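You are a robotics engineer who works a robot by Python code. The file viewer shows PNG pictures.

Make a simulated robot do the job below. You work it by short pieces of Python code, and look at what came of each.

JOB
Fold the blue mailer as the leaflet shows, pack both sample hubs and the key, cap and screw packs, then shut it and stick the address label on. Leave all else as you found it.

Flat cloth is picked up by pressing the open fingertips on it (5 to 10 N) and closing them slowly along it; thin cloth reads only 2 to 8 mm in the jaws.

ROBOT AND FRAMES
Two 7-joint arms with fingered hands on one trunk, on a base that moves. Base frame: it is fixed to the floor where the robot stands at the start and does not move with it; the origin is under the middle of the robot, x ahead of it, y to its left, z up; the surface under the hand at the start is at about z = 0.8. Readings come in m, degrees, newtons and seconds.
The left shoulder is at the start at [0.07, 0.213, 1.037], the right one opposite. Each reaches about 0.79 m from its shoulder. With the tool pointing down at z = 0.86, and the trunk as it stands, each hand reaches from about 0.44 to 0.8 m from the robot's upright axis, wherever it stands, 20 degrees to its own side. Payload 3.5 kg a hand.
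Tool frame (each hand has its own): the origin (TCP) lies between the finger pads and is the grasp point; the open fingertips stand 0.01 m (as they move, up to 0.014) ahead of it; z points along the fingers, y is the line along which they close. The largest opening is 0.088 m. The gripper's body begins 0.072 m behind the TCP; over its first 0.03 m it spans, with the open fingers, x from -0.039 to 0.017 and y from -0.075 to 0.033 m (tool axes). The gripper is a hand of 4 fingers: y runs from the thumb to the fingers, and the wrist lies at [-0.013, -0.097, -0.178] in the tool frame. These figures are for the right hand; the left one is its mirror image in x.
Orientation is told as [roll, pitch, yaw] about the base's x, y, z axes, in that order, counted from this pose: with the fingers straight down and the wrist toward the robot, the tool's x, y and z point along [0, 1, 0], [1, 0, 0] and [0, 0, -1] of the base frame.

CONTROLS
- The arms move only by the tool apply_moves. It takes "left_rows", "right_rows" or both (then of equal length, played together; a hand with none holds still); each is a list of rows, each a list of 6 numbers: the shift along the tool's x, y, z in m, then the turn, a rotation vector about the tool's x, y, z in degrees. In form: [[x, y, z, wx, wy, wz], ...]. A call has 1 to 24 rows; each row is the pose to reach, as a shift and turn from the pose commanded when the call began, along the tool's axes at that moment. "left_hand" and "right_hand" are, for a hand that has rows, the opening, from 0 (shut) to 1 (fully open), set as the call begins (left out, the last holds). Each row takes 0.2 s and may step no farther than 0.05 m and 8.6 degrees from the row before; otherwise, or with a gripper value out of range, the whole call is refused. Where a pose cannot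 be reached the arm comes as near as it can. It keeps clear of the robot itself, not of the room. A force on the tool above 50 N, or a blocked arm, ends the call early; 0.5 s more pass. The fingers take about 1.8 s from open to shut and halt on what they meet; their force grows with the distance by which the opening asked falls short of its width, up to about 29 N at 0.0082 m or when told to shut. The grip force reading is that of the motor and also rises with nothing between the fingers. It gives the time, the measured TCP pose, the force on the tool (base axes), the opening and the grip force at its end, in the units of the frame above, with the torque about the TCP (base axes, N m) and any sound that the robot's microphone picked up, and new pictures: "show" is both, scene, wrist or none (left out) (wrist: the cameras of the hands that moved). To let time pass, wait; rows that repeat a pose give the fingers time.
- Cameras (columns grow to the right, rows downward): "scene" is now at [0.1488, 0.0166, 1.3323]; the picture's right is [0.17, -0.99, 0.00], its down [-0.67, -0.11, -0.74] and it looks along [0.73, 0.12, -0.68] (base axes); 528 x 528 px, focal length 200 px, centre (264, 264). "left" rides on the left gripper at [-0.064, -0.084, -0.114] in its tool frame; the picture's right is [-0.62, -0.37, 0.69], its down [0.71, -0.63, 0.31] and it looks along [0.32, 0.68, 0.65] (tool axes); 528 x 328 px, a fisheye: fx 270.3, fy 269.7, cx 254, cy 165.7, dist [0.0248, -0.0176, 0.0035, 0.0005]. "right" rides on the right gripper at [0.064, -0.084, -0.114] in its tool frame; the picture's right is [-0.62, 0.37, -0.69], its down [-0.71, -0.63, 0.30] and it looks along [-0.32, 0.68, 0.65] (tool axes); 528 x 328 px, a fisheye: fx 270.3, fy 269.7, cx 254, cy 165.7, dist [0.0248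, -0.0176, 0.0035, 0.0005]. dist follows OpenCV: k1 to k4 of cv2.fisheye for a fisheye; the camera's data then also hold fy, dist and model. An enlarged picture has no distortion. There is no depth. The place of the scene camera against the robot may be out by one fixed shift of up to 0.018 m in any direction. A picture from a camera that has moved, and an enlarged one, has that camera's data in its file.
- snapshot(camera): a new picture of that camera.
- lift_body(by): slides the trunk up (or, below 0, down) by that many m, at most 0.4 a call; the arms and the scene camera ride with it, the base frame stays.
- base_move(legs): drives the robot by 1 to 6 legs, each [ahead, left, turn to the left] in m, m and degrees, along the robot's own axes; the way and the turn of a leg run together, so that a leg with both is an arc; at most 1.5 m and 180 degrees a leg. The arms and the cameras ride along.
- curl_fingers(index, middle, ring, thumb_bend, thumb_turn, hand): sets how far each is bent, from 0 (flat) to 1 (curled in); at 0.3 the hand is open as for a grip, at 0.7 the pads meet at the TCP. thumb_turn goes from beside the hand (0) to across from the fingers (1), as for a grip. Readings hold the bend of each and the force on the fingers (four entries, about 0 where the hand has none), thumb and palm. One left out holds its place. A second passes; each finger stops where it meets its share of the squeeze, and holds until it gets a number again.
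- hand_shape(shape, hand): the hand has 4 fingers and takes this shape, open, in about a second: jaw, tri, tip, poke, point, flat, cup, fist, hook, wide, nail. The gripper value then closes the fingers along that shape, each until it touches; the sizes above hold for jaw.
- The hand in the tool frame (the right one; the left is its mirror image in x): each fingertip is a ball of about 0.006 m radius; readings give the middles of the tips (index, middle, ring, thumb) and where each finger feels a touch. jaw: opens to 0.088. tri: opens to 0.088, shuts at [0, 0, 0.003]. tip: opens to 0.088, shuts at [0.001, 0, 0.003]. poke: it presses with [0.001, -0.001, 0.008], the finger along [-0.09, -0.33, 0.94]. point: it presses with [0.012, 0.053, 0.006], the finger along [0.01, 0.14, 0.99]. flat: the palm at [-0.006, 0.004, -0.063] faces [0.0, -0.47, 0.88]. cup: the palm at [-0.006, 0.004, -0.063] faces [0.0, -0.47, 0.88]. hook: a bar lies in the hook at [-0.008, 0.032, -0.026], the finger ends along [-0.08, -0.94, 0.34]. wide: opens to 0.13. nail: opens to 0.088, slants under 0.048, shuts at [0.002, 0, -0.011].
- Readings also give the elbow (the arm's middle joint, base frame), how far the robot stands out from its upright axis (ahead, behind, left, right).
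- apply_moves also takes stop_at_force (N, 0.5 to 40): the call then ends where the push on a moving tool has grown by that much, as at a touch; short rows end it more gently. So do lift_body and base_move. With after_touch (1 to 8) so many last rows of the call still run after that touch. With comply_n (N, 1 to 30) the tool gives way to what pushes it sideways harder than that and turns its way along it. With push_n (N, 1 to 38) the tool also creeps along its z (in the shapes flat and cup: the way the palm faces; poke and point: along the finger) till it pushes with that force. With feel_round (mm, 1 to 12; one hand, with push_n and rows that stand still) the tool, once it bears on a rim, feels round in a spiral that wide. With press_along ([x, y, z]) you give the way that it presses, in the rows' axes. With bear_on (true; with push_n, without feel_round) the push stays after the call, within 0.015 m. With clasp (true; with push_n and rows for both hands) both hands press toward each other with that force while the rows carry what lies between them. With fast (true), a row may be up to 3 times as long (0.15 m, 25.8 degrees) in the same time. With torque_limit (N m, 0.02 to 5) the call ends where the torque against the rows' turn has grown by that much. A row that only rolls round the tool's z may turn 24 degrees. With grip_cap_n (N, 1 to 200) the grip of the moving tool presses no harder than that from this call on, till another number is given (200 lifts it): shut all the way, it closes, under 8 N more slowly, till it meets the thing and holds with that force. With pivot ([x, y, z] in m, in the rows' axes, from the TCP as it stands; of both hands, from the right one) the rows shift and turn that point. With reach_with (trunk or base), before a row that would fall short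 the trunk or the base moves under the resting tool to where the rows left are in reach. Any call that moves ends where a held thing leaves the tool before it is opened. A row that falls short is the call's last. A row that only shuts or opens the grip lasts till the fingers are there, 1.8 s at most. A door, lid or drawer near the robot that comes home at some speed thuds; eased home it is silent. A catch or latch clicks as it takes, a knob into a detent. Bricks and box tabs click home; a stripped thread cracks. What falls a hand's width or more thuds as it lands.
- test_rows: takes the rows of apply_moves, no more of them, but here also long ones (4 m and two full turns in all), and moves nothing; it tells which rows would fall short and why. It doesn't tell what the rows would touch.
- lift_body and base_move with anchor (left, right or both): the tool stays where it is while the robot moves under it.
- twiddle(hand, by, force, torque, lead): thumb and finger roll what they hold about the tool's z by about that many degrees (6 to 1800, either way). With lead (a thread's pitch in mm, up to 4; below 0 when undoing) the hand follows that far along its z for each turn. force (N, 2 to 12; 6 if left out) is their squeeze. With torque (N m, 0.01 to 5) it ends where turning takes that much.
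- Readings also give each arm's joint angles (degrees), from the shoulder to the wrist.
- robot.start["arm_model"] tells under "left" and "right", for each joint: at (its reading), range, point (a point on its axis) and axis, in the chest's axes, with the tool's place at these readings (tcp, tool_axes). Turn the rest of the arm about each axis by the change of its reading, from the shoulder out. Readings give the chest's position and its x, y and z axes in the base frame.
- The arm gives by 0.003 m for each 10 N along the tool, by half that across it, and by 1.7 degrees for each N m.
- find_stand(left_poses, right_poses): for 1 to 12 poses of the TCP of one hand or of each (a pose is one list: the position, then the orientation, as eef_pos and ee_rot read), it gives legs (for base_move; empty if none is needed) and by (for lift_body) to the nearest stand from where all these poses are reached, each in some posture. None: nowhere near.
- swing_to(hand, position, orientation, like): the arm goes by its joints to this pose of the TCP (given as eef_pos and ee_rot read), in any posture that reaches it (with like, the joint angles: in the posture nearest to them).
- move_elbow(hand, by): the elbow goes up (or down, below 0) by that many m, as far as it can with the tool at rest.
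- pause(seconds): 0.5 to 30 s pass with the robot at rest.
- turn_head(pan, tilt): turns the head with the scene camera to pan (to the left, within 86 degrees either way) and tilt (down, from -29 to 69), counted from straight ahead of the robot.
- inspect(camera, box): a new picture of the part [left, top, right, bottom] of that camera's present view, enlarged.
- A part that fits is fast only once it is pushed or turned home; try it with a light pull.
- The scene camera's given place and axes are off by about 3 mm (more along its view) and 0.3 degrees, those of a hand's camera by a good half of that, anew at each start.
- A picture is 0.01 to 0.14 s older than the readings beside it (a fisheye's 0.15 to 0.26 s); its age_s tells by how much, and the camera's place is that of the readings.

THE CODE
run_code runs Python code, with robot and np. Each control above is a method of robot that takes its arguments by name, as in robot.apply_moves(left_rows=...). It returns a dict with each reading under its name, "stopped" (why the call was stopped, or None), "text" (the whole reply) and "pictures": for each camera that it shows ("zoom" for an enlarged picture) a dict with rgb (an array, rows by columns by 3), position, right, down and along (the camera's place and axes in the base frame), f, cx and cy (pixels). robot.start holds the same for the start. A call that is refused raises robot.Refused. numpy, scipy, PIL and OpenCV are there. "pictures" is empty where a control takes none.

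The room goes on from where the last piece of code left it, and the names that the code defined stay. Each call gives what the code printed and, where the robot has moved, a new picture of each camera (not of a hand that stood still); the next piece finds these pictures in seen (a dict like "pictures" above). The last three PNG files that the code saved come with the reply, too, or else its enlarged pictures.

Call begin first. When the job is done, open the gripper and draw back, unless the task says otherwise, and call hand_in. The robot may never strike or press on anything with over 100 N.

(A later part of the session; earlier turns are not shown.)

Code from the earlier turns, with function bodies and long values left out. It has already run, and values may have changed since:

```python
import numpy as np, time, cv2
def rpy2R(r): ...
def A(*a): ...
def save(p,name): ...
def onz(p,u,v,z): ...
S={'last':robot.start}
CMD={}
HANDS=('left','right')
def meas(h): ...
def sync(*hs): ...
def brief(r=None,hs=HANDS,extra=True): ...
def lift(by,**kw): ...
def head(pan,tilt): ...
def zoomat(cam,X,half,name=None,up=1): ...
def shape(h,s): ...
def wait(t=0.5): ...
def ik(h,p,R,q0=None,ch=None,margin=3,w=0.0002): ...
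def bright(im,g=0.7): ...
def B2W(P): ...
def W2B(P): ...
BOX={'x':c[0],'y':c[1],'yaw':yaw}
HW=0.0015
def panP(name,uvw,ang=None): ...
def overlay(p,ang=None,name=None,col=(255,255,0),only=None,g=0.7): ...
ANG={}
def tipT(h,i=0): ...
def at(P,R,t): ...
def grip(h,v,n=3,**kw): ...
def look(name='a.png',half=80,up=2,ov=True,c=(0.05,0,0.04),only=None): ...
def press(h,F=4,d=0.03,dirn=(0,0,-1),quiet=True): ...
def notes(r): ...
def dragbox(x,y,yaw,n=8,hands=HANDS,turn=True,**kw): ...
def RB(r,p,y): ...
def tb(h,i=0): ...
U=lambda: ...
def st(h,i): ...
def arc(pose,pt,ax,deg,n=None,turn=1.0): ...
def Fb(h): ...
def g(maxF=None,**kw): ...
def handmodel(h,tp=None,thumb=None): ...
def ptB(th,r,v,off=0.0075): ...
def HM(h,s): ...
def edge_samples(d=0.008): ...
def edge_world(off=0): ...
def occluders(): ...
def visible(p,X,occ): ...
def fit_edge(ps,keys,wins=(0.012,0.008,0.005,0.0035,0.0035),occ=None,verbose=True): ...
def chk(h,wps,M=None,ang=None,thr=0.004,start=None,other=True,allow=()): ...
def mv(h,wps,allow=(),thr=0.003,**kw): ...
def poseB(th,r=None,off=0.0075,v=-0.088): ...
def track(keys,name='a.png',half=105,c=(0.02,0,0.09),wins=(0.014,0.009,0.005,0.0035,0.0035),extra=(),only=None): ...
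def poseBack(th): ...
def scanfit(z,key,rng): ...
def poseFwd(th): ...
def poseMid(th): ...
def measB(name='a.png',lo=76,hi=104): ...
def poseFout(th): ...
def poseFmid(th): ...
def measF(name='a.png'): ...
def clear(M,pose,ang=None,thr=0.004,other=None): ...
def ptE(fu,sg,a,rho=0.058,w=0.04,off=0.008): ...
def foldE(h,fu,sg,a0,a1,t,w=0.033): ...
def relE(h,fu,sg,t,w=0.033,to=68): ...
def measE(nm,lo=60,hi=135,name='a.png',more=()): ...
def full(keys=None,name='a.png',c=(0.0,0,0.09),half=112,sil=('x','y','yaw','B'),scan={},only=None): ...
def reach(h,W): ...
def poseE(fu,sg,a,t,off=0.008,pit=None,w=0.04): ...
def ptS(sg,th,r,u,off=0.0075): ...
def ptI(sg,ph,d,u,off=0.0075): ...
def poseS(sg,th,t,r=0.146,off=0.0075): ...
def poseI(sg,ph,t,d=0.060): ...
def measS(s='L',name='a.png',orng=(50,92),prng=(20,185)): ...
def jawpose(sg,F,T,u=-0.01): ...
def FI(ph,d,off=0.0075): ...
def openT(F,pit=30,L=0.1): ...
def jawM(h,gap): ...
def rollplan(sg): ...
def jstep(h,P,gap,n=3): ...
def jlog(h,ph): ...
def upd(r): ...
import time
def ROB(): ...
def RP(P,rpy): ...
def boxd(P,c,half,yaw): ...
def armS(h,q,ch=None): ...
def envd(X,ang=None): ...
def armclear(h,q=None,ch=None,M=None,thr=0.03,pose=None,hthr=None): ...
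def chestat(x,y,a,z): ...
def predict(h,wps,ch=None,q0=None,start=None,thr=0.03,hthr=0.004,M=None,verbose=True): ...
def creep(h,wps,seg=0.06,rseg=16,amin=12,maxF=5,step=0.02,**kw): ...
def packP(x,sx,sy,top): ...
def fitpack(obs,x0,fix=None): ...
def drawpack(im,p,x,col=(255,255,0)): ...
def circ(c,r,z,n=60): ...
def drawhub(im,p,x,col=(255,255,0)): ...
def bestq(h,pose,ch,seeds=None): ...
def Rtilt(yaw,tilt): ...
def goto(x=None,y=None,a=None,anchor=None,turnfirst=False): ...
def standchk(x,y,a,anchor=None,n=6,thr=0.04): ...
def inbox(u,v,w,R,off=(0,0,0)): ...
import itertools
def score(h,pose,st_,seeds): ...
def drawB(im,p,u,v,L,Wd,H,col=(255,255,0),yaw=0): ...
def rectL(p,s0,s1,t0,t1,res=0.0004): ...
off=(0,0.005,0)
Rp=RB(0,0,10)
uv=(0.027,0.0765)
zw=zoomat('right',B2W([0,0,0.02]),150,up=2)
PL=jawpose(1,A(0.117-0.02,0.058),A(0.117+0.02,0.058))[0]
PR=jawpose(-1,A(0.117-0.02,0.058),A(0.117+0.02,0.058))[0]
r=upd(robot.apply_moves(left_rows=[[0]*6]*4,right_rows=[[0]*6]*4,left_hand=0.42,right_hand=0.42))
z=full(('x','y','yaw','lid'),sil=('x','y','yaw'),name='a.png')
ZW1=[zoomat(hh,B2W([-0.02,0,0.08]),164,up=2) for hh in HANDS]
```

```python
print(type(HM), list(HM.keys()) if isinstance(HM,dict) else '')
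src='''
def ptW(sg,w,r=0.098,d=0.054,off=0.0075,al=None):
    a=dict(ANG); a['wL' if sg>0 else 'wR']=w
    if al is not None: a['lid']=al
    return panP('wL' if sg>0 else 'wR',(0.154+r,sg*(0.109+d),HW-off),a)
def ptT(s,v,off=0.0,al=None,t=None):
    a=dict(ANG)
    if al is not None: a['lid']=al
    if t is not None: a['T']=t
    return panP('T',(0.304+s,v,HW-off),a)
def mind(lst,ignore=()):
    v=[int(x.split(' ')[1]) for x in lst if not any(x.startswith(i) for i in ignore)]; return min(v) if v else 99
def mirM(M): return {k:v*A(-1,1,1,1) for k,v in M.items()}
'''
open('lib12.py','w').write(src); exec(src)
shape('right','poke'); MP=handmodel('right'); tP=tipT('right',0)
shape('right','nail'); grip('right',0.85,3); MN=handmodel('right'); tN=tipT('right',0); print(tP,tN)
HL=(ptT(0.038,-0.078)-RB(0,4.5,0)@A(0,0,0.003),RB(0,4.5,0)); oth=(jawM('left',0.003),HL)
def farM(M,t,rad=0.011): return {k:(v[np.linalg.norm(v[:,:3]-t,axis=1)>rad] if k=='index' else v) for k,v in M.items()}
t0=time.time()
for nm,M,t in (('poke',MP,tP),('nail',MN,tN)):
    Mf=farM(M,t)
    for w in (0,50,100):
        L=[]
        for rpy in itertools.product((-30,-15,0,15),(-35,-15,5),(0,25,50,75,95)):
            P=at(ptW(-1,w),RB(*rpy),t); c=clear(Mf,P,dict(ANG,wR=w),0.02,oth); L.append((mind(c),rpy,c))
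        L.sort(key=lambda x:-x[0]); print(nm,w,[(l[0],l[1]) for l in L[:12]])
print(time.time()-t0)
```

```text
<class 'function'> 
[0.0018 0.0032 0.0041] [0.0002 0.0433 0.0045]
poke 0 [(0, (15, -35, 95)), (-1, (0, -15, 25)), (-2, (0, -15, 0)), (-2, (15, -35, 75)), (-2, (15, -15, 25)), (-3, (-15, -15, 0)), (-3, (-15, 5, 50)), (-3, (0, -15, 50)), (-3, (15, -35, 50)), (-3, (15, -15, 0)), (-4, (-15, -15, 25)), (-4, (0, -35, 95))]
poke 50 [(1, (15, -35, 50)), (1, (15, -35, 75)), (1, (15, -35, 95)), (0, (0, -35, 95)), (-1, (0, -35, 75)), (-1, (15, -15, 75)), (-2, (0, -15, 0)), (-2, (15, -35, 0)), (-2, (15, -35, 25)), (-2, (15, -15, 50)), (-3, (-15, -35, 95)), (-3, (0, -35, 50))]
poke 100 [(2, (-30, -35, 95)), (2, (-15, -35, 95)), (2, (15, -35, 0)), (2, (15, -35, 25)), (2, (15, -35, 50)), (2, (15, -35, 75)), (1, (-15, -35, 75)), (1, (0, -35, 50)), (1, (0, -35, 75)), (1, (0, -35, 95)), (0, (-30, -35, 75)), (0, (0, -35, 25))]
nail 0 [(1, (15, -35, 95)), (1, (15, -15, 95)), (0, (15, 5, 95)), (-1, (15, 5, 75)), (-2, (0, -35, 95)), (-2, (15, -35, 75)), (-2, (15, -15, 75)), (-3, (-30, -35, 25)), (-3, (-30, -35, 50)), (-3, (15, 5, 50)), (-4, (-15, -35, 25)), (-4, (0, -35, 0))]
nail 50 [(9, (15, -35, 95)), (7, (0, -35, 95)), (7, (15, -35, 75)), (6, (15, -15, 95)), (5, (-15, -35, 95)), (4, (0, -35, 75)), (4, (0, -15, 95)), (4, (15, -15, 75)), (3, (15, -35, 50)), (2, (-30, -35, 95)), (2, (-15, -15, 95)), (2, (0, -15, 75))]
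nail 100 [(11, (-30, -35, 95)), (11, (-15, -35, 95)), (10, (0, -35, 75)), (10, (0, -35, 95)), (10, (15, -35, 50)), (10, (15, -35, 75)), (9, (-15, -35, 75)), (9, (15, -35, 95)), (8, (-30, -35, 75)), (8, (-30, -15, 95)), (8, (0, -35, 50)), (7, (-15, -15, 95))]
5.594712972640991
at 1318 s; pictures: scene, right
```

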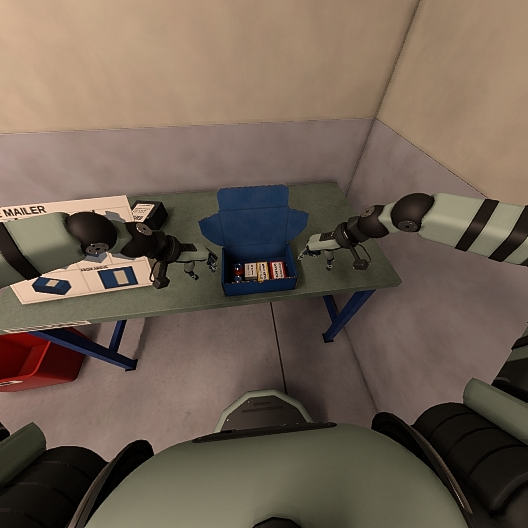

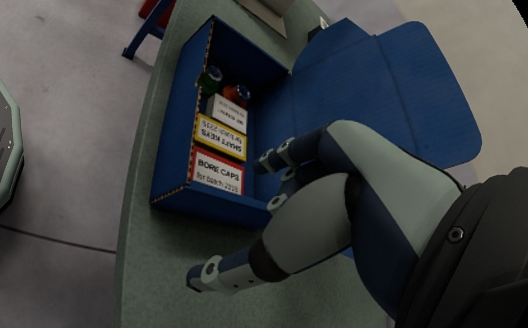

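```python
shape('right','point'); MPt=handmodel('right'); tPt=tipT('right',0); print(tPt,S['last']['right_fingertips'])
Mf=farM(MPt,tPt)
for w,al,r_,d_ in ((0,-4.5,0.098,0.054),(50,-4.5,0.098,0.054),(100,-4.5,0.098,0.054),(95,-4.5,0.11,0.03),(95,30,0.11,0.03),(95,55,0.11,0.03)):
    L=[]
    for rpy in itertools.product((45,60,75),(0,),(-15,0,15,30)):
        P=at(ptW(-1,w,r_,d_,al=al),RB(*rpy),tPt); c=clear(Mf,P,dict(ANG,wR=w,lid=al,T=0 if d_>0.04 else 65),0.02,oth if d_>0.04 else None); q,e,ea=ik('right',*P); L.append((mind(c),rpy,round(e+ea/300,3),c))
    L.sort(key=lambda x:-x[0]); print(w,al,[l[:3] for l in L]); print('    ',L[0][3],L[-1][3])
```

```text
[ 0.0126  0.0541 -0.0005] [[0.0126, 0.0541, -0.0005], [-0.0091, -0.0069, -0.0444], [-0.0219, -0.0089, -0.0484], [0.0153, 0.028, -0.0235]]
0 -4.5 [(2, (75, 0, 30), np.float64(0.01)), (1, (60, 0, 30), np.float64(0.0)), (0, (45, 0, 30), np.float64(0.0)), (-1, (75, 0, 15), np.float64(0.0)), (-2, (60, 0, 15), np.float64(0.0)), (-4, (45, 0, 15), np.float64(0.0)), (-5, (60, 0, 0), np.float64(0.0)), (-5, (75, 0, 0), np.float64(0.0)), (-6, (45, 0, 0), np.float64(0.0)), (-7, (45, 0, -15), np.float64(0.0)), (-7, (60, 0, -15), np.float64(0.0)), (-7, (75, 0, -15), np.float64(0.0))]
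     ['index-wR 2', 'thumb-wR 11'] ['index-wR -7', 'thumb-wR 16']
50 -4.5 [(11, (75, 0, 30), np.float64(0.0)), (10, (60, 0, 30), np.float64(0.0)), (9, (75, 0, 15), np.float64(0.0)), (8, (45, 0, 30), np.float64(0.0)), (8, (60, 0, 15), np.float64(0.0)), (6, (45, 0, 15), np.float64(0.0)), (6, (75, 0, 0), np.float64(0.0)), (5, (60, 0, 0), np.float64(0.0)), (4, (45, 0, 0), np.float64(0.0)), (3, (60, 0, -15), np.float64(0.0)), (3, (75, 0, -15), np.float64(0.0)), (1, (45, 0, -15), np.float64(0.0))]
     ['index-wR 11'] ['index-wR 1', 'thumb-wR 8']
100 -4.5 [(12, (75, 0, -15), np.float64(0.0)), (12, (75, 0, 0), np.float64(0.0)), (12, (75, 0, 15), np.float64(0.0)), (11, (60, 0, 0), np.float64(0.0)), (11, (60, 0, 15), np.float64(0.0)), (11, (60, 0, 30), np.float64(0.0)), (11, (75, 0, 30), np.float64(0.0)), (10, (45, 0, 15), np.float64(0.0)), (10, (60, 0, -15), np.float64(0.0)), (9, (45, 0, -15), np.float64(0.0)), (9, (45, 0, 0), np.float64(0.0)), (9, (45, 0, 30), np.float64(0.0))]
     ['index-wR 12'] ['index-wR 9']
95 -4.5 [(12, (75, 0, 0), np.float64(0.0)), (12, (75, 0, 15), np.float64(0.0)), (12, (75, 0, 30), np.float64(0.0)), (11, (60, 0, 0), np.float64(0.0)), (11, (60, 0, 15), np.float64(0.0)), (11, (60, 0, 30), np.float64(0.0)), (11, (75, 0, -15), np.float64(0.0)), (10, (45, 0, 15), np.float64(0.0)), (10, (60, 0, -15), np.float64(0.0)), (9, (45, 0, 0), np.float64(0.0)), (9, (45, 0, 30), np.float64(0.0)), (8, (45, 0, -15), np.float64(0.0))]
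     ['index-wR 12'] ['index-wR 8', 'thumb-wR 8']
95 30 [(12, (75, 0, 0), np.float64(0.0)), (12, (75, 0, 15), np.float64(0.0)), (12, (75, 0, 30), np.float64(0.0)), (11, (60, 0, 0), np.float64(0.0)), (11, (60, 0, 15), np.float64(0.0)), (11, (60, 0, 30), np.float64(0.0)), (11, (75, 0, -15), np.float64(0.0)), (10, (60, 0, -15), np.float64(0.0)), (9, (45, 0, 0), np.float64(0.0)), (9, (45, 0, 15), np.float64(0.0)), (9, (45, 0, 30), np.float64(0.0)), (8, (45, 0, -15), np.float64(0.0))]
     ['index-wR 12'] ['thumb-T 18', 'index-wR 8', 'thumb-wR 13']
95 55 [(12, (75, 0, 0), np.float64(0.0)), (12, (75, 0, 15), np.float64(0.0)), (12, (75, 0, 30), np.float64(0.0)), (11, (60, 0, 15), np.float64(0.0)), (11, (75, 0, -15), np.float64(0.0)), (10, (60, 0, 0), np.float64(0.0)), (10, (60, 0, 30), np.float64(0.0)), (9, (45, 0, 15), np.float64(0.0)), (9, (45, 0, 30), np.float64(0.0)), (9, (60, 0, -15), np.float64(0.0)), (8, (45, 0, 0), np.float64(0.0)), (4, (45, 0, -15), np.float64(0.0))]
     ['index-wR 12'] ['thumb-T 4', 'index-wR 7', 'thumb-wR 11']
at 1319 s; pictures: scene, right
```

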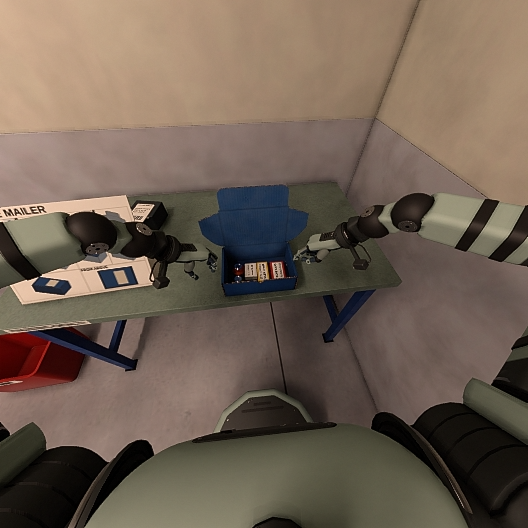

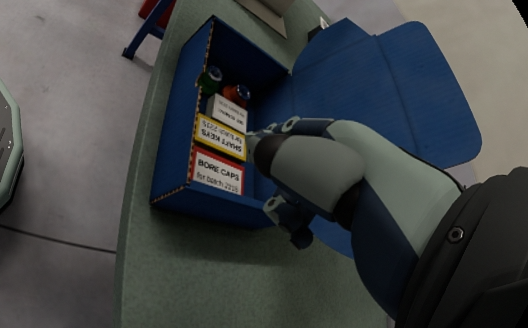

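```python
src='''
def poseW(sg,w,t,r=0.098,d=0.054,off=0.0075,al=None,yaw=None): return at(ptW(sg,w,r,d,off,al),RB(-sg*60,0,-sg*(np.interp(w,[0,70],[24,0]) if yaw is None else yaw)),t)
def holdT(v,s=0.038):
    R=RB(0,-ANG['lid']-ANG['T'],0); return (ptT(s,v)-R@A(0,0,0.003),R)
'''
open('lib12.py','a').write(src); exec(src)
if not standchk(-0.05,-0.035,-1.7,'both',thr=0.03): goto(-0.05,-0.035,None,'both')
z=full(('x','y','yaw','lid'),sil=('x','y','yaw'),name=None)
HL=holdT(-0.078)
WL=[(A(0.45,0.06,1.10),RB(0,0,-30)),(HL[0]+A(-0.06,0.05,0.075),RB(0,0,-10)),(HL[0]+A(0.005,0,0.06),HL[1]),HL]
print(chk('left',WL,thr=0.008),reach('left',WL)); predict('left',WL)
WR=[at(B2W([0.0,-0.24,0.18]),RB(30,0,40),tPt),poseW(-1,0,tPt,d=0.11,off=0.02),poseW(-1,0,tPt,off=0.02)]
print(chk('right',WR,thr=0.008),reach('right',WR+[poseW(-1,w,tPt) for w in (0,50,100)])); predict('right',WR)
```

```text
standchk {}
base [-0.0443, -0.0365, -1.4] None
{'x': 0.4839, 'y': -0.0602, 'yaw': -0.1258} {'F': 90.0, 'B': 90.0, 'wR': 0.0, 'lid': -4.5, 'wL': 0.0, 'T': 0.0, 'eFR': 90.0, 'eBR': 90.0, 'eFL': 90.0, 'eBL': 90.0, 'oL': 90.0, 'sL': 90.0, 'iL': 90.0, 'oR': 90.0, 'sR': 90.0, 'iR': 90.0}
  med res mm 0.43 n 411
left hand would fall short: row 3, 4 (row 3: the arm would meet the robot's body; short by 0.052 m and 7.0 degrees; the last pose is in reach with the trunk moved by 0.05 m; with reach_with the robot looks for a place from which the rows are in reach)
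{} False
pred left {} ikerr 0.0411 q [125 -20  50  42  57 -29 -17]
{'thumb-wR': (7, 1.0)} True
pred right {} ikerr 0.0000 q [ 89  45  79  55  28 -59 -50]
at 1321 s; pictures: scene, 1267_zoom.png
```

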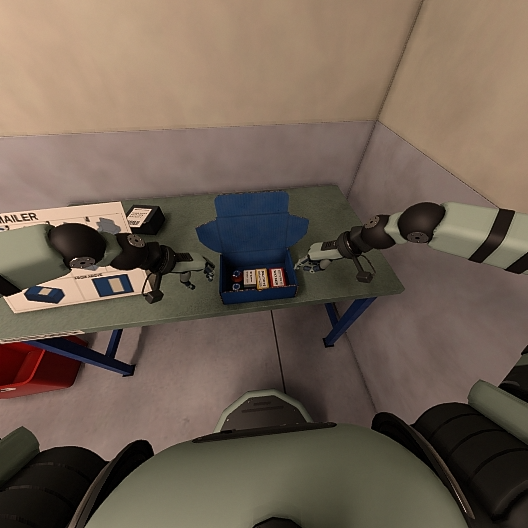

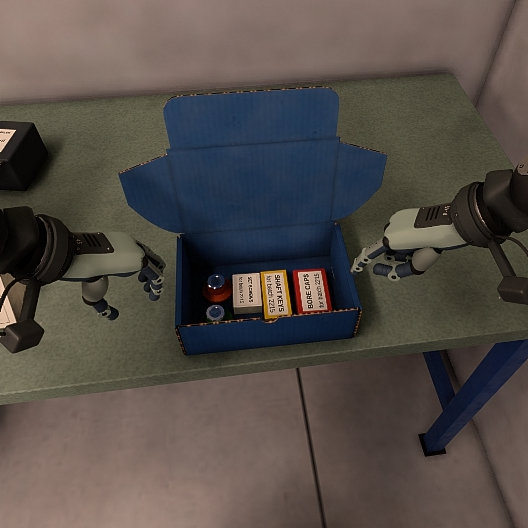

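```python
src='''
def holdT(v,s=0.040,roll=0):
    R=RB(roll,-ANG['lid']-ANG['T'],0); return (ptT(s,v)-R@A(0,0,0.003),R)
'''
open('lib12.py','a').write(src); exec(src)
lift(0.07,anchor='both')
HL=holdT(-0.075,roll=-25)
WL=[(A(0.45,0.06,1.10),RB(-10,0,-30)),(HL[0]+A(-0.06,0.06,0.075),RB(-20,0,-10)),(HL[0]+A(0.005,0.01,0.06),HL[1]),HL]
c=chk('left',WL,thr=0.006); ok=reach('left',WL); print(c,ok); predict('left',WL)
if ok and not c:
    creep('left',WL[:3],seg=0.1,rseg=25); g(left=[HL],step=0.012,hold=2,maxF=3)
    r=grip('left',0,7,grip_cap_n=18); brief(r,('left',))
    mv('right',WR,step=0.025)
    z=look('a.png',half=95,c=(0.05,-0.05,0.14),only=['lid','T','wR','wL'])
```

```text
{} True
pred left {} ikerr 0.0000 q [114   0  64  64  44  -8  -5]
left at [0.5815, -0.1259, 1.1322] [-25.2, 4.7, 0.0] q [120   0  65  60  48 -16  -7] {'hand-box': 27}
L p [0.5775, -0.1336, 1.0715] rot [-25.1, 4.5, -0.2] F [0.0, -0.5, 0.5] gap 0.0001 ff [10.1, 3.1, 3.9, 0.0, 17.3, 0.0] q [115, 1, 64, 65, 44, -8, -5]
at 1340 s; pictures: scene, right, left, a.png
```

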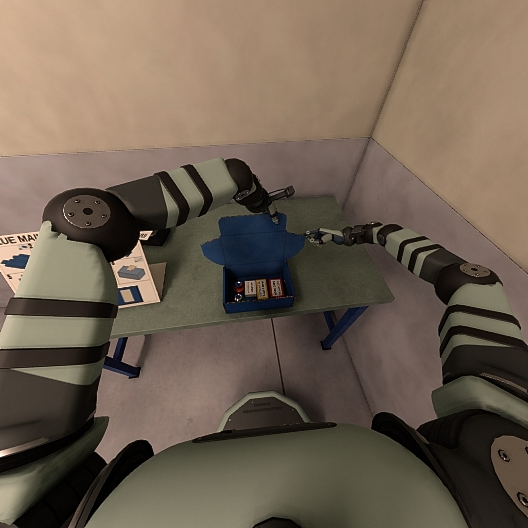

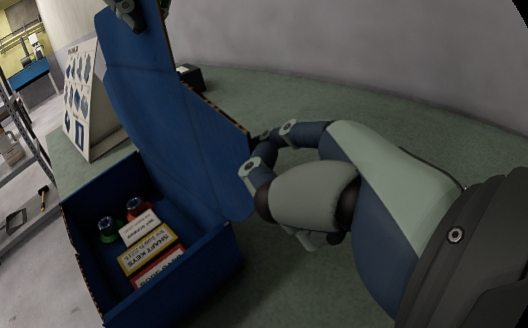

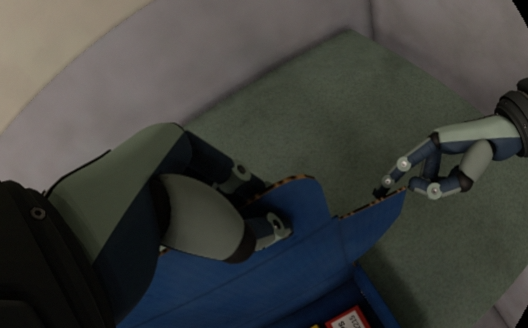

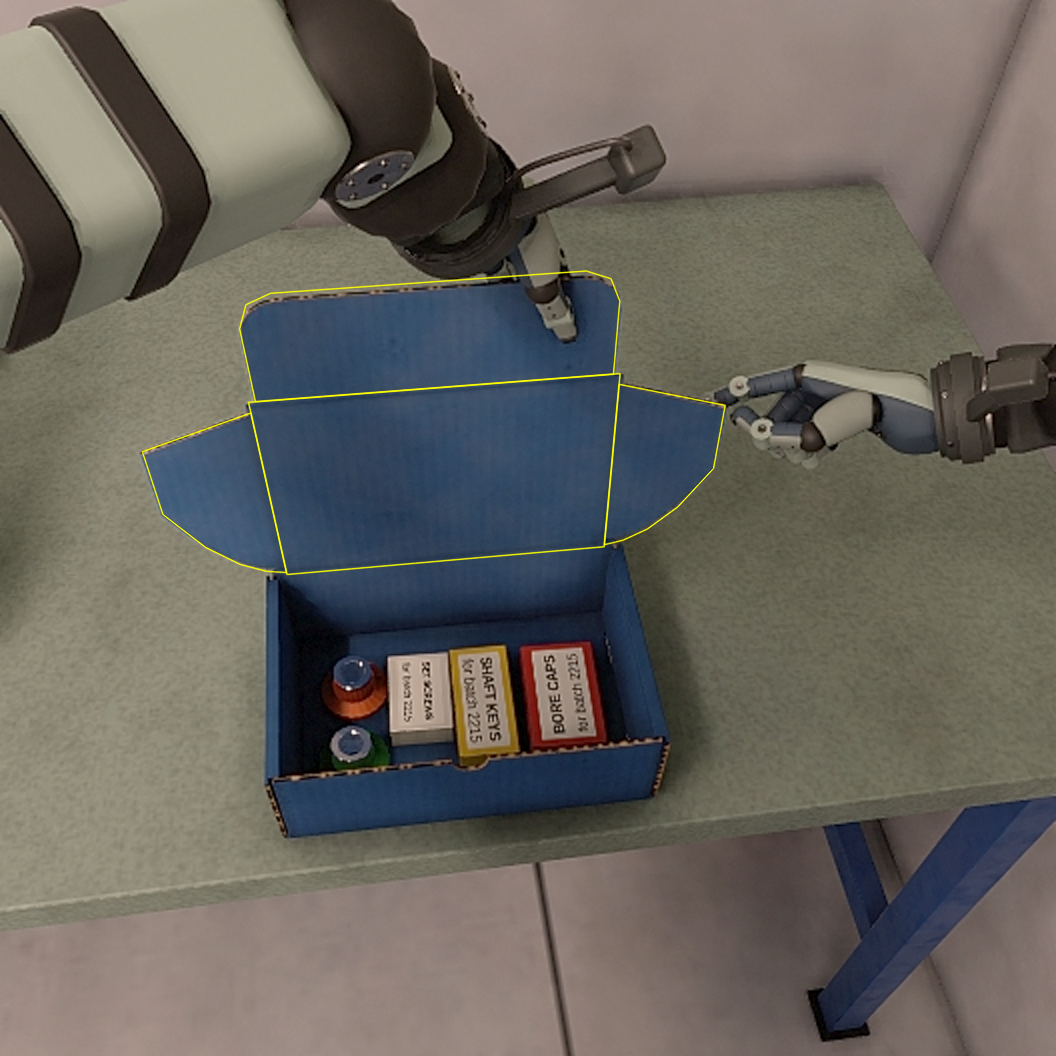

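```python
for w in (0,15,30,45):
    g(right=[poseW(-1,w,tPt)],step=0.006,hold=2,maxF=6); print(w,end=' '); st('right',0)
ANG['wR']=45
z=full(('x','y','yaw','lid','T','wR'),sil=None,name='a.png',only=['lid','T','wR','wL','F','oR','oL'],c=(0.03,-0.02,0.12),half=95)
```

```text
0 [ 0.0898 -0.1638  0.1764] F [ 0.4 -0.4 -0.4] [0.4, 0.1, 0.0, 0.1, 0.0, 0.1]  [[0.0134, 0.048, 0.0019], -, -, -]
15 [ 0.079  -0.1637  0.1764] F [1.6 0.3 0.2] [1.5, 0.0, 0.0, 0.0, 0.1, 0.0]  [[0.0126, 0.0503, 0.0011], -, -, -]
30 [ 0.0615 -0.161   0.1784] F [ 1.7 -0.9  0.1] [1.7, 0.1, 0.0, 0.0, 0.1, 0.0]  [[0.0134, 0.0491, 0.0022], -, -, -]
45 [ 0.0516 -0.1533  0.1778] F [ 1.4 -2.2 -0.1] [2.6, 0.0, 0.0, 0.0, 0.1, 0.0]  [[0.0124, 0.0494, 0.0019], -, -, -]
{'x': 0.4836, 'y': -0.059, 'yaw': -1.3716} {'F': 90.0, 'B': 90.0, 'wR': 34.6, 'lid': -4.2, 'wL': 0.0, 'T': 0.2, 'eFR': 90.0, 'eBR': 90.0, 'eFL': 90.0, 'eBL': 90.0, 'oL': 90.0, 'sL': 90.0, 'iL': 90.0, 'oR': 90.0, 'sR': 90.0, 'iR': 90.0}
  med res mm 0.26 n 360
at 1345 s; pictures: scene, right, a.png
```

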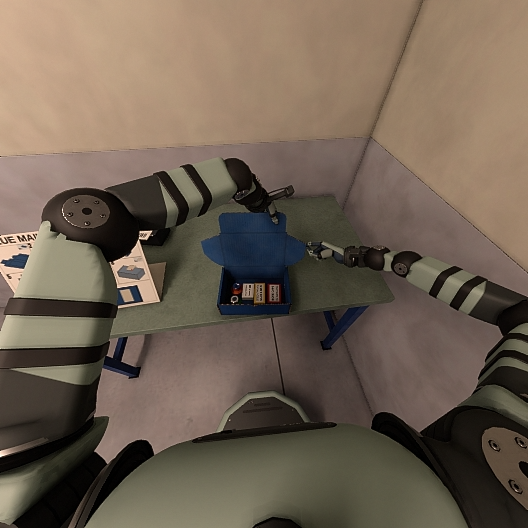

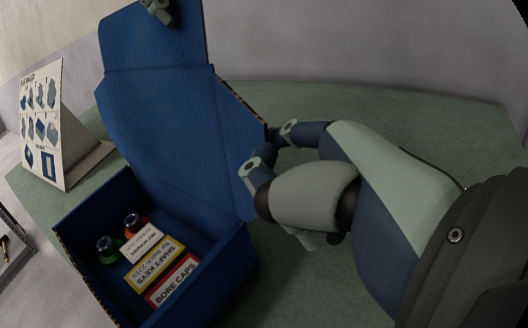

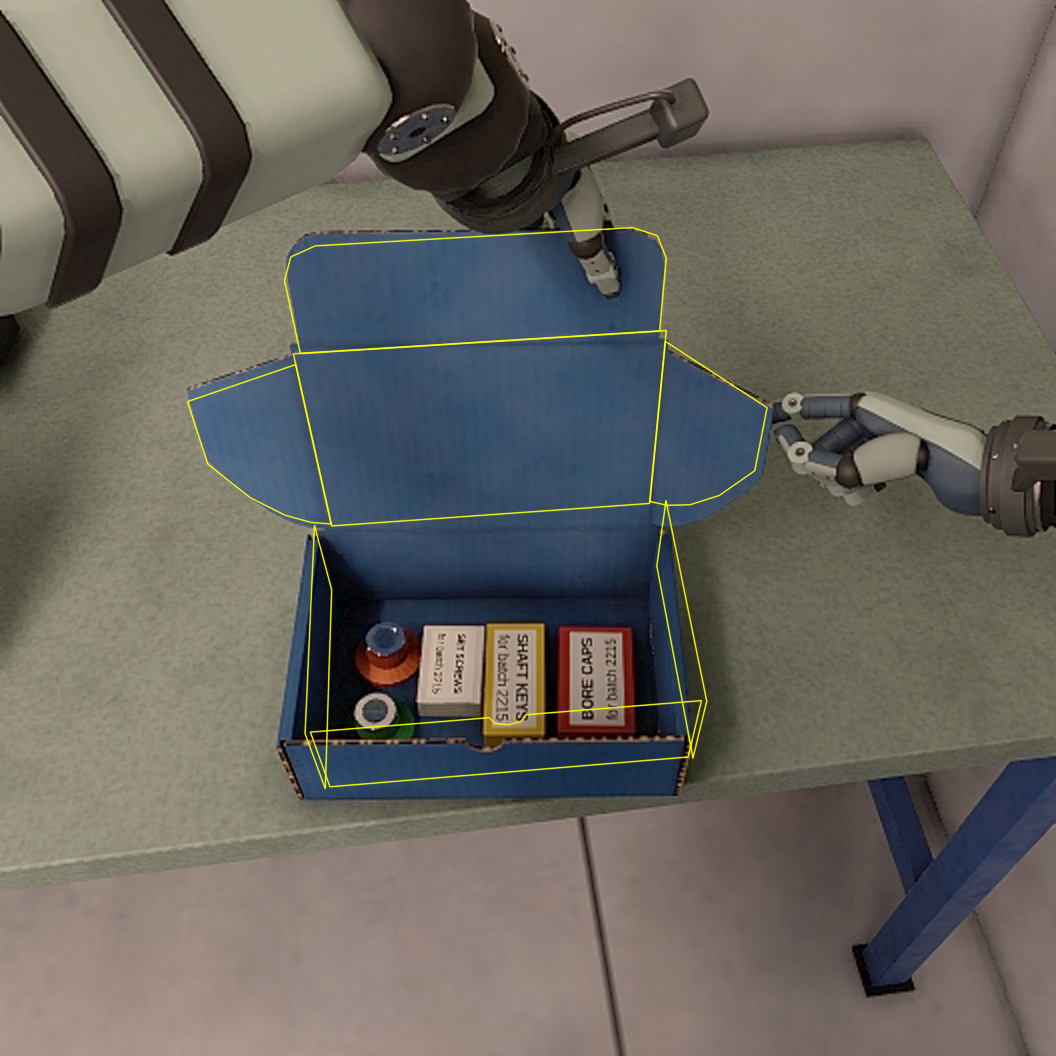

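```python
BOX.update(x=0.475,y=-0.052,yaw=-5); ANG.update(lid=-6,wR=30)
z=full(('x','y','yaw','lid','T','wR'),sil=('x','y','yaw','lid'),scan={'wR':(10,60)},name='a.png',only=['lid','T','wR','wL','F','oR','oL'],c=(0.03,-0.02,0.12),half=95)
brief(); st('left',0); st('left',3); st('right',0)
```

```text
{'x': 0.4687, 'y': -0.0498, 'yaw': -5.6937} {'F': 90.0, 'B': 90.0, 'wR': 18.8, 'lid': -10.7, 'wL': 0.0, 'T': -1.1, 'eFR': 90.0, 'eBR': 90.0, 'eFL': 90.0, 'eBL': 90.0, 'oL': 90.0, 'sL': 90.0, 'iL': 90.0, 'oR': 90.0, 'sR': 90.0, 'iR': 90.0}
  med res mm 0.35 n 395
L p [0.5757, -0.1336, 1.0691] rot [-25.3, 4.6, -0.5] F [-1.6, 2.2, 0.0] gap 0.0001 ff [8.5, 4.6, 5.6, 0.1, 19.9, 0.0] q [115, 1, 64, 66, 44, -8, -5]
R p [0.4836, -0.2269, 0.9683] rot [60.4, -0.1, 8.2] F [2.1, -2.2, -0.3] gap 0.0001 ff [2.6, 0.0, 0.0, 0.0, 0.1, 0.0] q [74, 65, 86, 94, 12, -24, -40]
[ 0.1168 -0.0796  0.2684] F [-1.7  1.3 -0.1] [8.5, 4.6, 5.6, 0.1, 19.9, 0.0]  [[-0.0068, -0.0026, 0.002], [0.0107, -0.0027, 0.0012], [0.0231, -0.0007, 0.0011], [0.0002, -0.0047, 0.0031]]
[ 0.1056 -0.0742  0.2684] F [-1.7  1.3 -0.1] [8.5, 4.6, 5.6, 0.1, 19.9, 0.0]  [[-0.0068, -0.0026, 0.002], [0.0107, -0.0027, 0.0012], [0.0231, -0.0007, 0.0011], [0.0002, -0.0047, 0.0031]]
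[ 0.0824 -0.1564  0.1778] F [ 1.6 -2.1 -0.1] [2.6, 0.0, 0.0, 0.0, 0.1, 0.0]  [[0.0124, 0.0494, 0.0019], -, -, -]
at 1345 s; pictures: a.png
```

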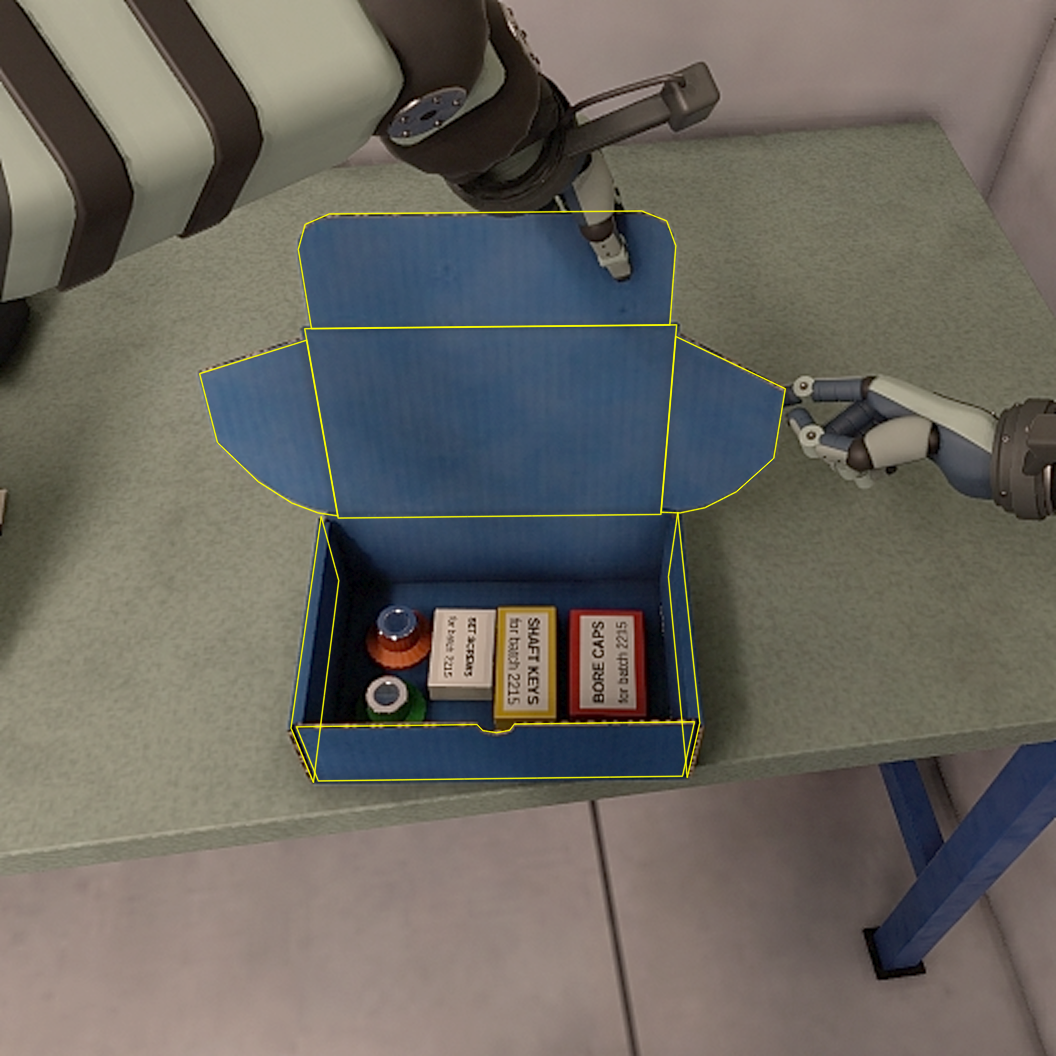

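```python
def fitW(keys=('x','y','yaw','lid','T','wR','wL'),name='a.png',scan={},c=(0.03,0,0.12),half=95):
    import io,contextlib
    with contextlib.redirect_stdout(io.StringIO()):
        z=full(keys,sil=('x','y','yaw','lid'),scan=scan,name=name,only=['lid','T','wR','wL','F','oR','oL'],c=c,half=half)
    print('  box',{k:round(float(v),4) for k,v in BOX.items()},{k:round(float(ANG[k]),1) for k in ('lid','T','wR','wL')}); return z
hp=B2W([0.077,0,0.0785]); ax=U()@A(0,-1,0)
sync('left')
g(left=[arc(CMD['left'],hp,ax,10,1)[0][0]],right=[poseW(-1,22,tPt,al=-0.7)],step=0.005,hold=2,maxF=7); ANG['lid']=-0.7
g(left=[(CMD['left'][0],RB(-25,0,5))],hold=3); print(Fb('left'))
press('left',3.5,0.006); wait(0.5); print(Fb('left'),Fb('right'))
z=fitW(scan={'wR':(10,50)})
```

```text
[-1.0447  0.2978 -2.06  ]
STOPPED stopped in row 3 (left hand): the force on the tool changed by as much as was asked; the commanded pose now lies on the row's line, as far along as the tool got
[-0.4581 -1.2516 -0.12  ] [ 1.3483 -0.0163 -0.31  ]
  box {'x': 0.4605, 'y': -0.0463, 'yaw': -7.1311} {'lid': -2.2, 'T': -2.5, 'wR': 14.3, 'wL': -1.2}
at 1350 s; pictures: scene, right, left, a.png
```

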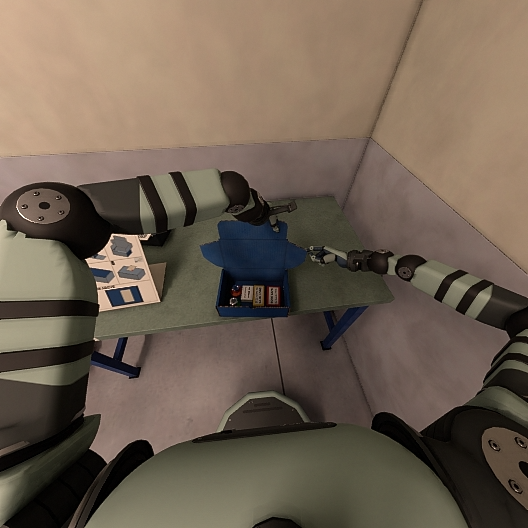

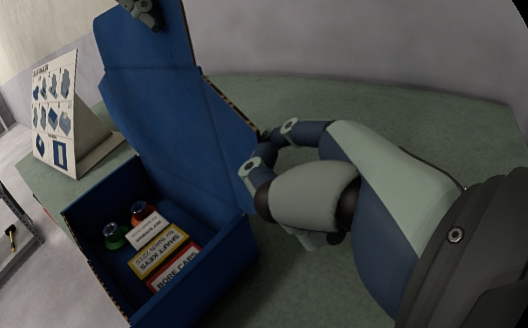

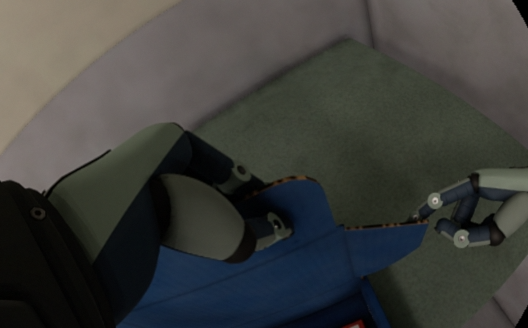

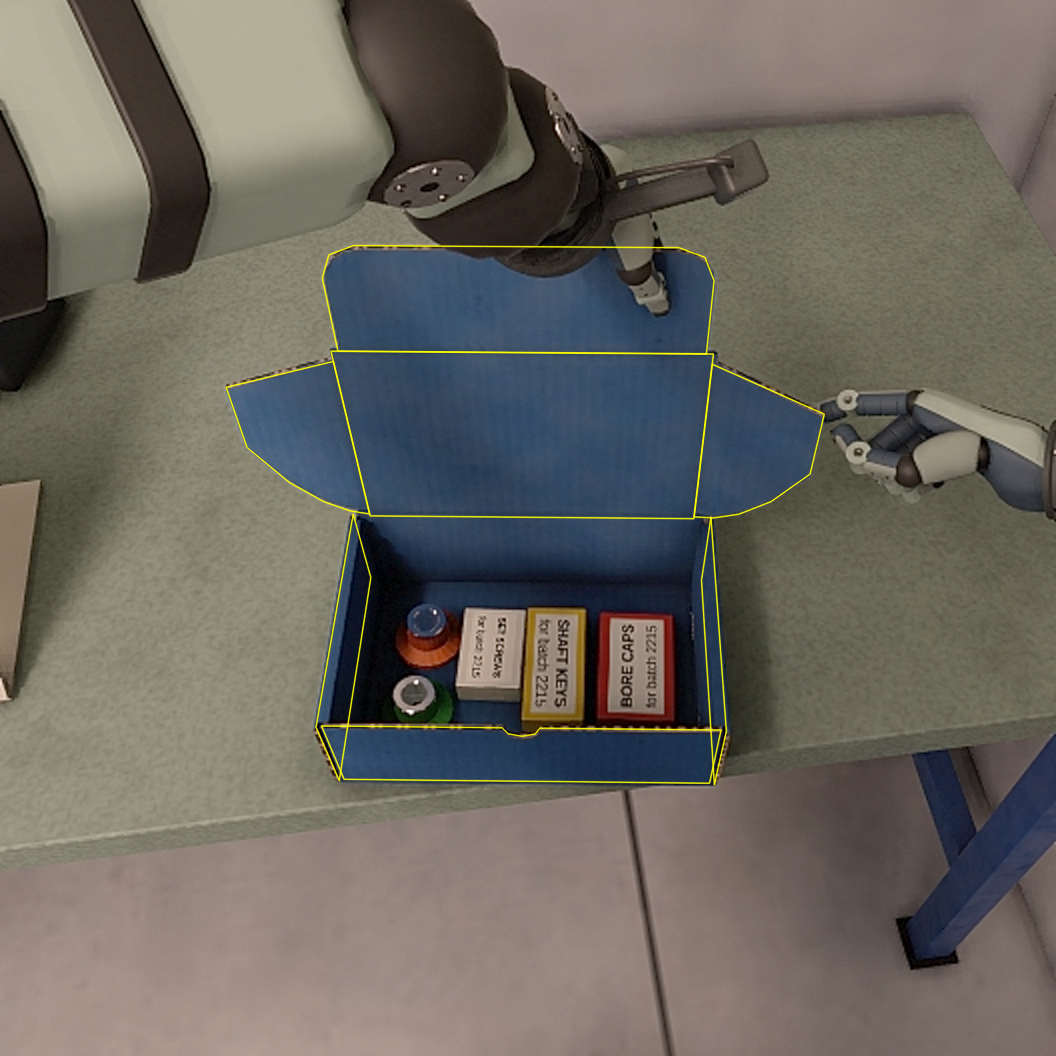

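```python
def setFz(h,F,n=6,k=1/3000.):
    for i in range(n):
        f=Fb(h)[2]
        if abs(f-F)<0.8: break
        g(**{h:[(CMD[h][0]+A(0,0,float(np.clip((f-F)*k,-0.0015,0.0015))),None)]},hold=4); print('   Fz',Fb(h).round(1))
setFz('left',4.5)
z=fitW()
for w in (25,35):
    g(right=[poseW(-1,w,tPt)],step=0.005,hold=3,maxF=6); print(w,end=' '); st('right',0); print(Fb('left').round(1)); z=fitW(scan={'wR':(w-20,w+10)})
```

```text
Fz [-0.3 -0.5  2.2]
   Fz [-0.3  0.1  3.6]
   Fz [-0.3  0.4  3.5]
   Fz [-0.1  0.   4. ]
  box {'x': 0.4608, 'y': -0.046, 'yaw': -7.0403} {'lid': -2.4, 'T': -2.4, 'wR': 13.0, 'wL': -1.0}
25 [ 0.0645 -0.1625  0.1765] F [ 2.3 -0.5 -0. ] [2.2, 0.0, 0.1, 0.1, 0.0, 0.1]  [[0.0125, 0.0499, 0.0016], -, -, -]
[-1.  -0.   4.1]
  box {'x': 0.4607, 'y': -0.0461, 'yaw': -6.9529} {'lid': -2.3, 'T': -2.6, 'wR': 24.3, 'wL': -1.2}
35 [ 0.0541 -0.1582  0.1784] F [ 2.3 -0.3 -0.1] [2.3, 0.1, 0.0, 0.1, 0.0, 0.1]  [[0.0134, 0.0493, 0.0032], -, -, -]
[-1.4  0.4  4.4]
  box {'x': 0.4606, 'y': -0.0458, 'yaw': -6.8612} {'lid': -2.3, 'T': -2.6, 'wR': 35.1, 'wL': -1.8}
at 1359 s; pictures: scene, right, a.png
```

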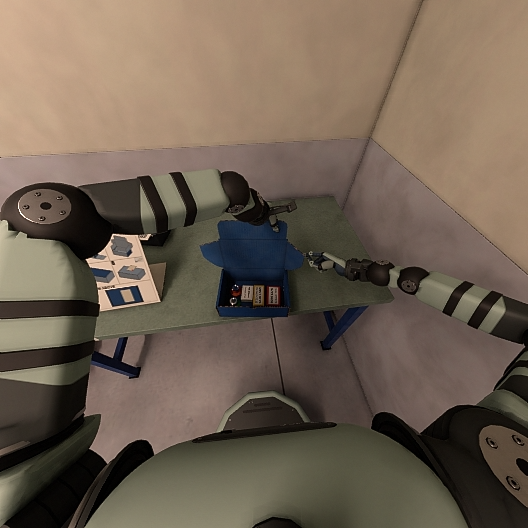

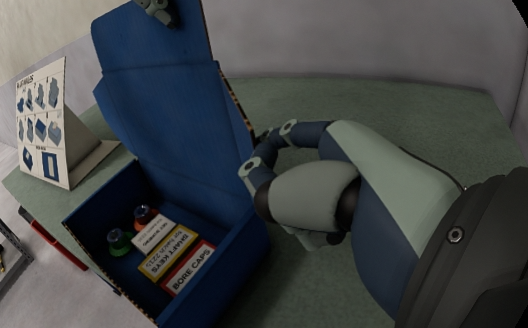

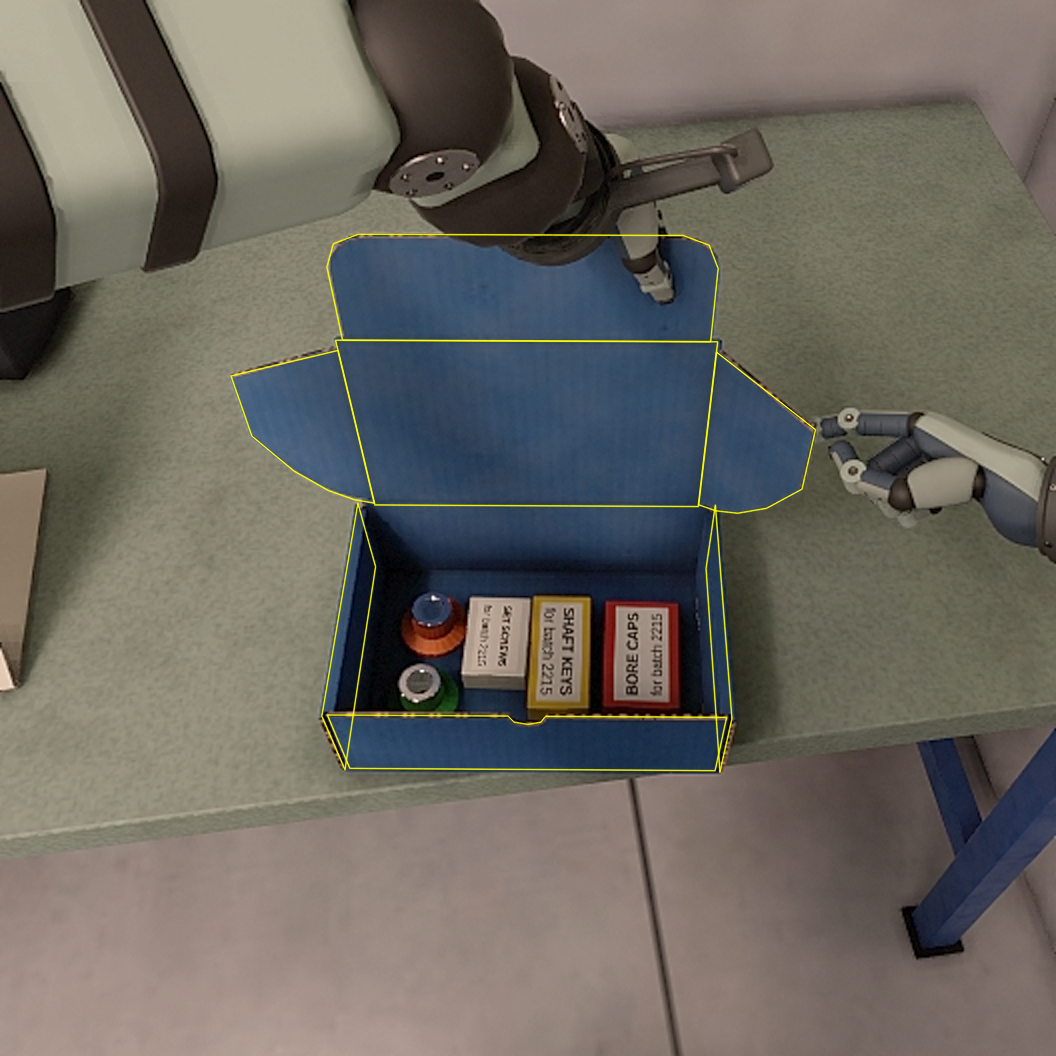

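```python
for w in (48,62,76,88,97):
    g(right=[poseW(-1,w,tPt)],step=0.005,hold=3,maxF=6); print(w,end=' '); st('right',0); print('   L',Fb('left').round(1)); ANG['wR']=w; z=fitW(keys=('x','y','yaw','lid','T'),name=None)
    if Fb('left')[2]<2.8: setFz('left',4.5)
z=fitW(name='b.png')
for w in (88,80,72,64,55):
    g(right=[poseW(-1,w,tPt)],step=0.005,hold=3,maxF=6); print(w,end=' '); st('right',0)
z=fitW(scan={'wR':(55,95)})
```

```text
48 [ 0.0449 -0.1517  0.1773] F [ 1.8 -0.7  0.4] [2.0, 0.1, 0.0, 0.0, 0.0, 0.0]  [[0.0138, 0.0502, 0.0039], -, -, -]
   L [-0.8 -0.2  4.1]
  box {'x': 0.4608, 'y': -0.046, 'yaw': -6.818} {'lid': -2.2, 'T': -2.6, 'wR': 48.0, 'wL': -1.8}
62 [ 0.0347 -0.1427  0.1781] F [ 1.9 -1.4 -0.1] [1.9, 0.1, 0.0, 0.1, 0.0, 0.0]  [[0.0127, 0.0505, 0.0024], -, -, -]
   L [-0.8 -0.1  4.1]
  box {'x': 0.4608, 'y': -0.046, 'yaw': -6.7882} {'lid': -2.4, 'T': -2.1, 'wR': 62.0, 'wL': -1.8}
76 [ 0.0295 -0.1306  0.1776] F [ 0.9 -1.7 -0.3] [1.6, 0.0, 0.0, 0.1, 0.1, 0.0]  [[0.0142, 0.0517, 0.0037], -, -, -]
   L [-0.3  0.1  3.8]
  box {'x': 0.4609, 'y': -0.046, 'yaw': -6.7629} {'lid': -2.4, 'T': -2.0, 'wR': 76.0, 'wL': -1.8}
88 [ 0.0238 -0.121   0.1793] F [ 0.8 -1.3  0.2] [1.7, 0.0, 0.0, 0.0, 0.0, 0.0]  [[0.0165, 0.056, 0.0048], -, -, -]
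   L [-0.2 -0.2  3.6]
  box {'x': 0.4608, 'y': -0.0456, 'yaw': -6.8829} {'lid': -2.2, 'T': -3.2, 'wR': 88.0, 'wL': -1.8}
97 [ 0.0247 -0.1122  0.1789] F [ 0.2 -1.9  0.1] [1.7, 0.0, 0.0, 0.0, 0.0, 0.0]  [[0.0154, 0.0581, 0.0041], -, -, -]
   L [0.2 0.  4. ]
  box {'x': 0.4607, 'y': -0.0455, 'yaw': -6.9021} {'lid': -2.3, 'T': -3.1, 'wR': 97.0, 'wL': -1.8}
  box {'x': 0.4608, 'y': -0.0457, 'yaw': -6.8769} {'lid': -2.2, 'T': -3.4, 'wR': 98.4, 'wL': -1.8}
88 [ 0.0266 -0.1181  0.1798] F [-0.4 -1.2 -0.4] [1.0, 0.1, 0.0, 0.0, 0.1, 0.0]  [[0.0147, 0.0572, 0.0032], -, -, -]
80 [ 0.0278 -0.1261  0.1786] F [ 0.2 -0.8  0. ] [0.9, 0.0, 0.1, 0.0, 0.0, 0.0]  [[0.0134, 0.0526, 0.0042], -, -, -]
72 [ 0.0307 -0.1315  0.1789] F [ 0.4 -0.4 -0.2] [0.4, 0.0, 0.1, 0.1, 0.0, 0.1]  [[0.0143, 0.0516, 0.0048], -, -, -]
64 [ 0.036  -0.1395  0.1767] F [ 0.   0.1 -0.1] [0.2, 0.0, 0.0, 0.1, 0.0, 0.1] 
55 [ 0.041  -0.1469  0.177 ] F [-0.1 -0.2 -0.1] [0.0, 0.0, 0.0, 0.0, 0.0, 0.0] 
  box {'x': 0.4608, 'y': -0.0459, 'yaw': -6.8301} {'lid': -3.0, 'T': 0.0, 'wR': 64.0, 'wL': -1.3}
at 1373 s; pictures: scene, right, b.png, a.png
```

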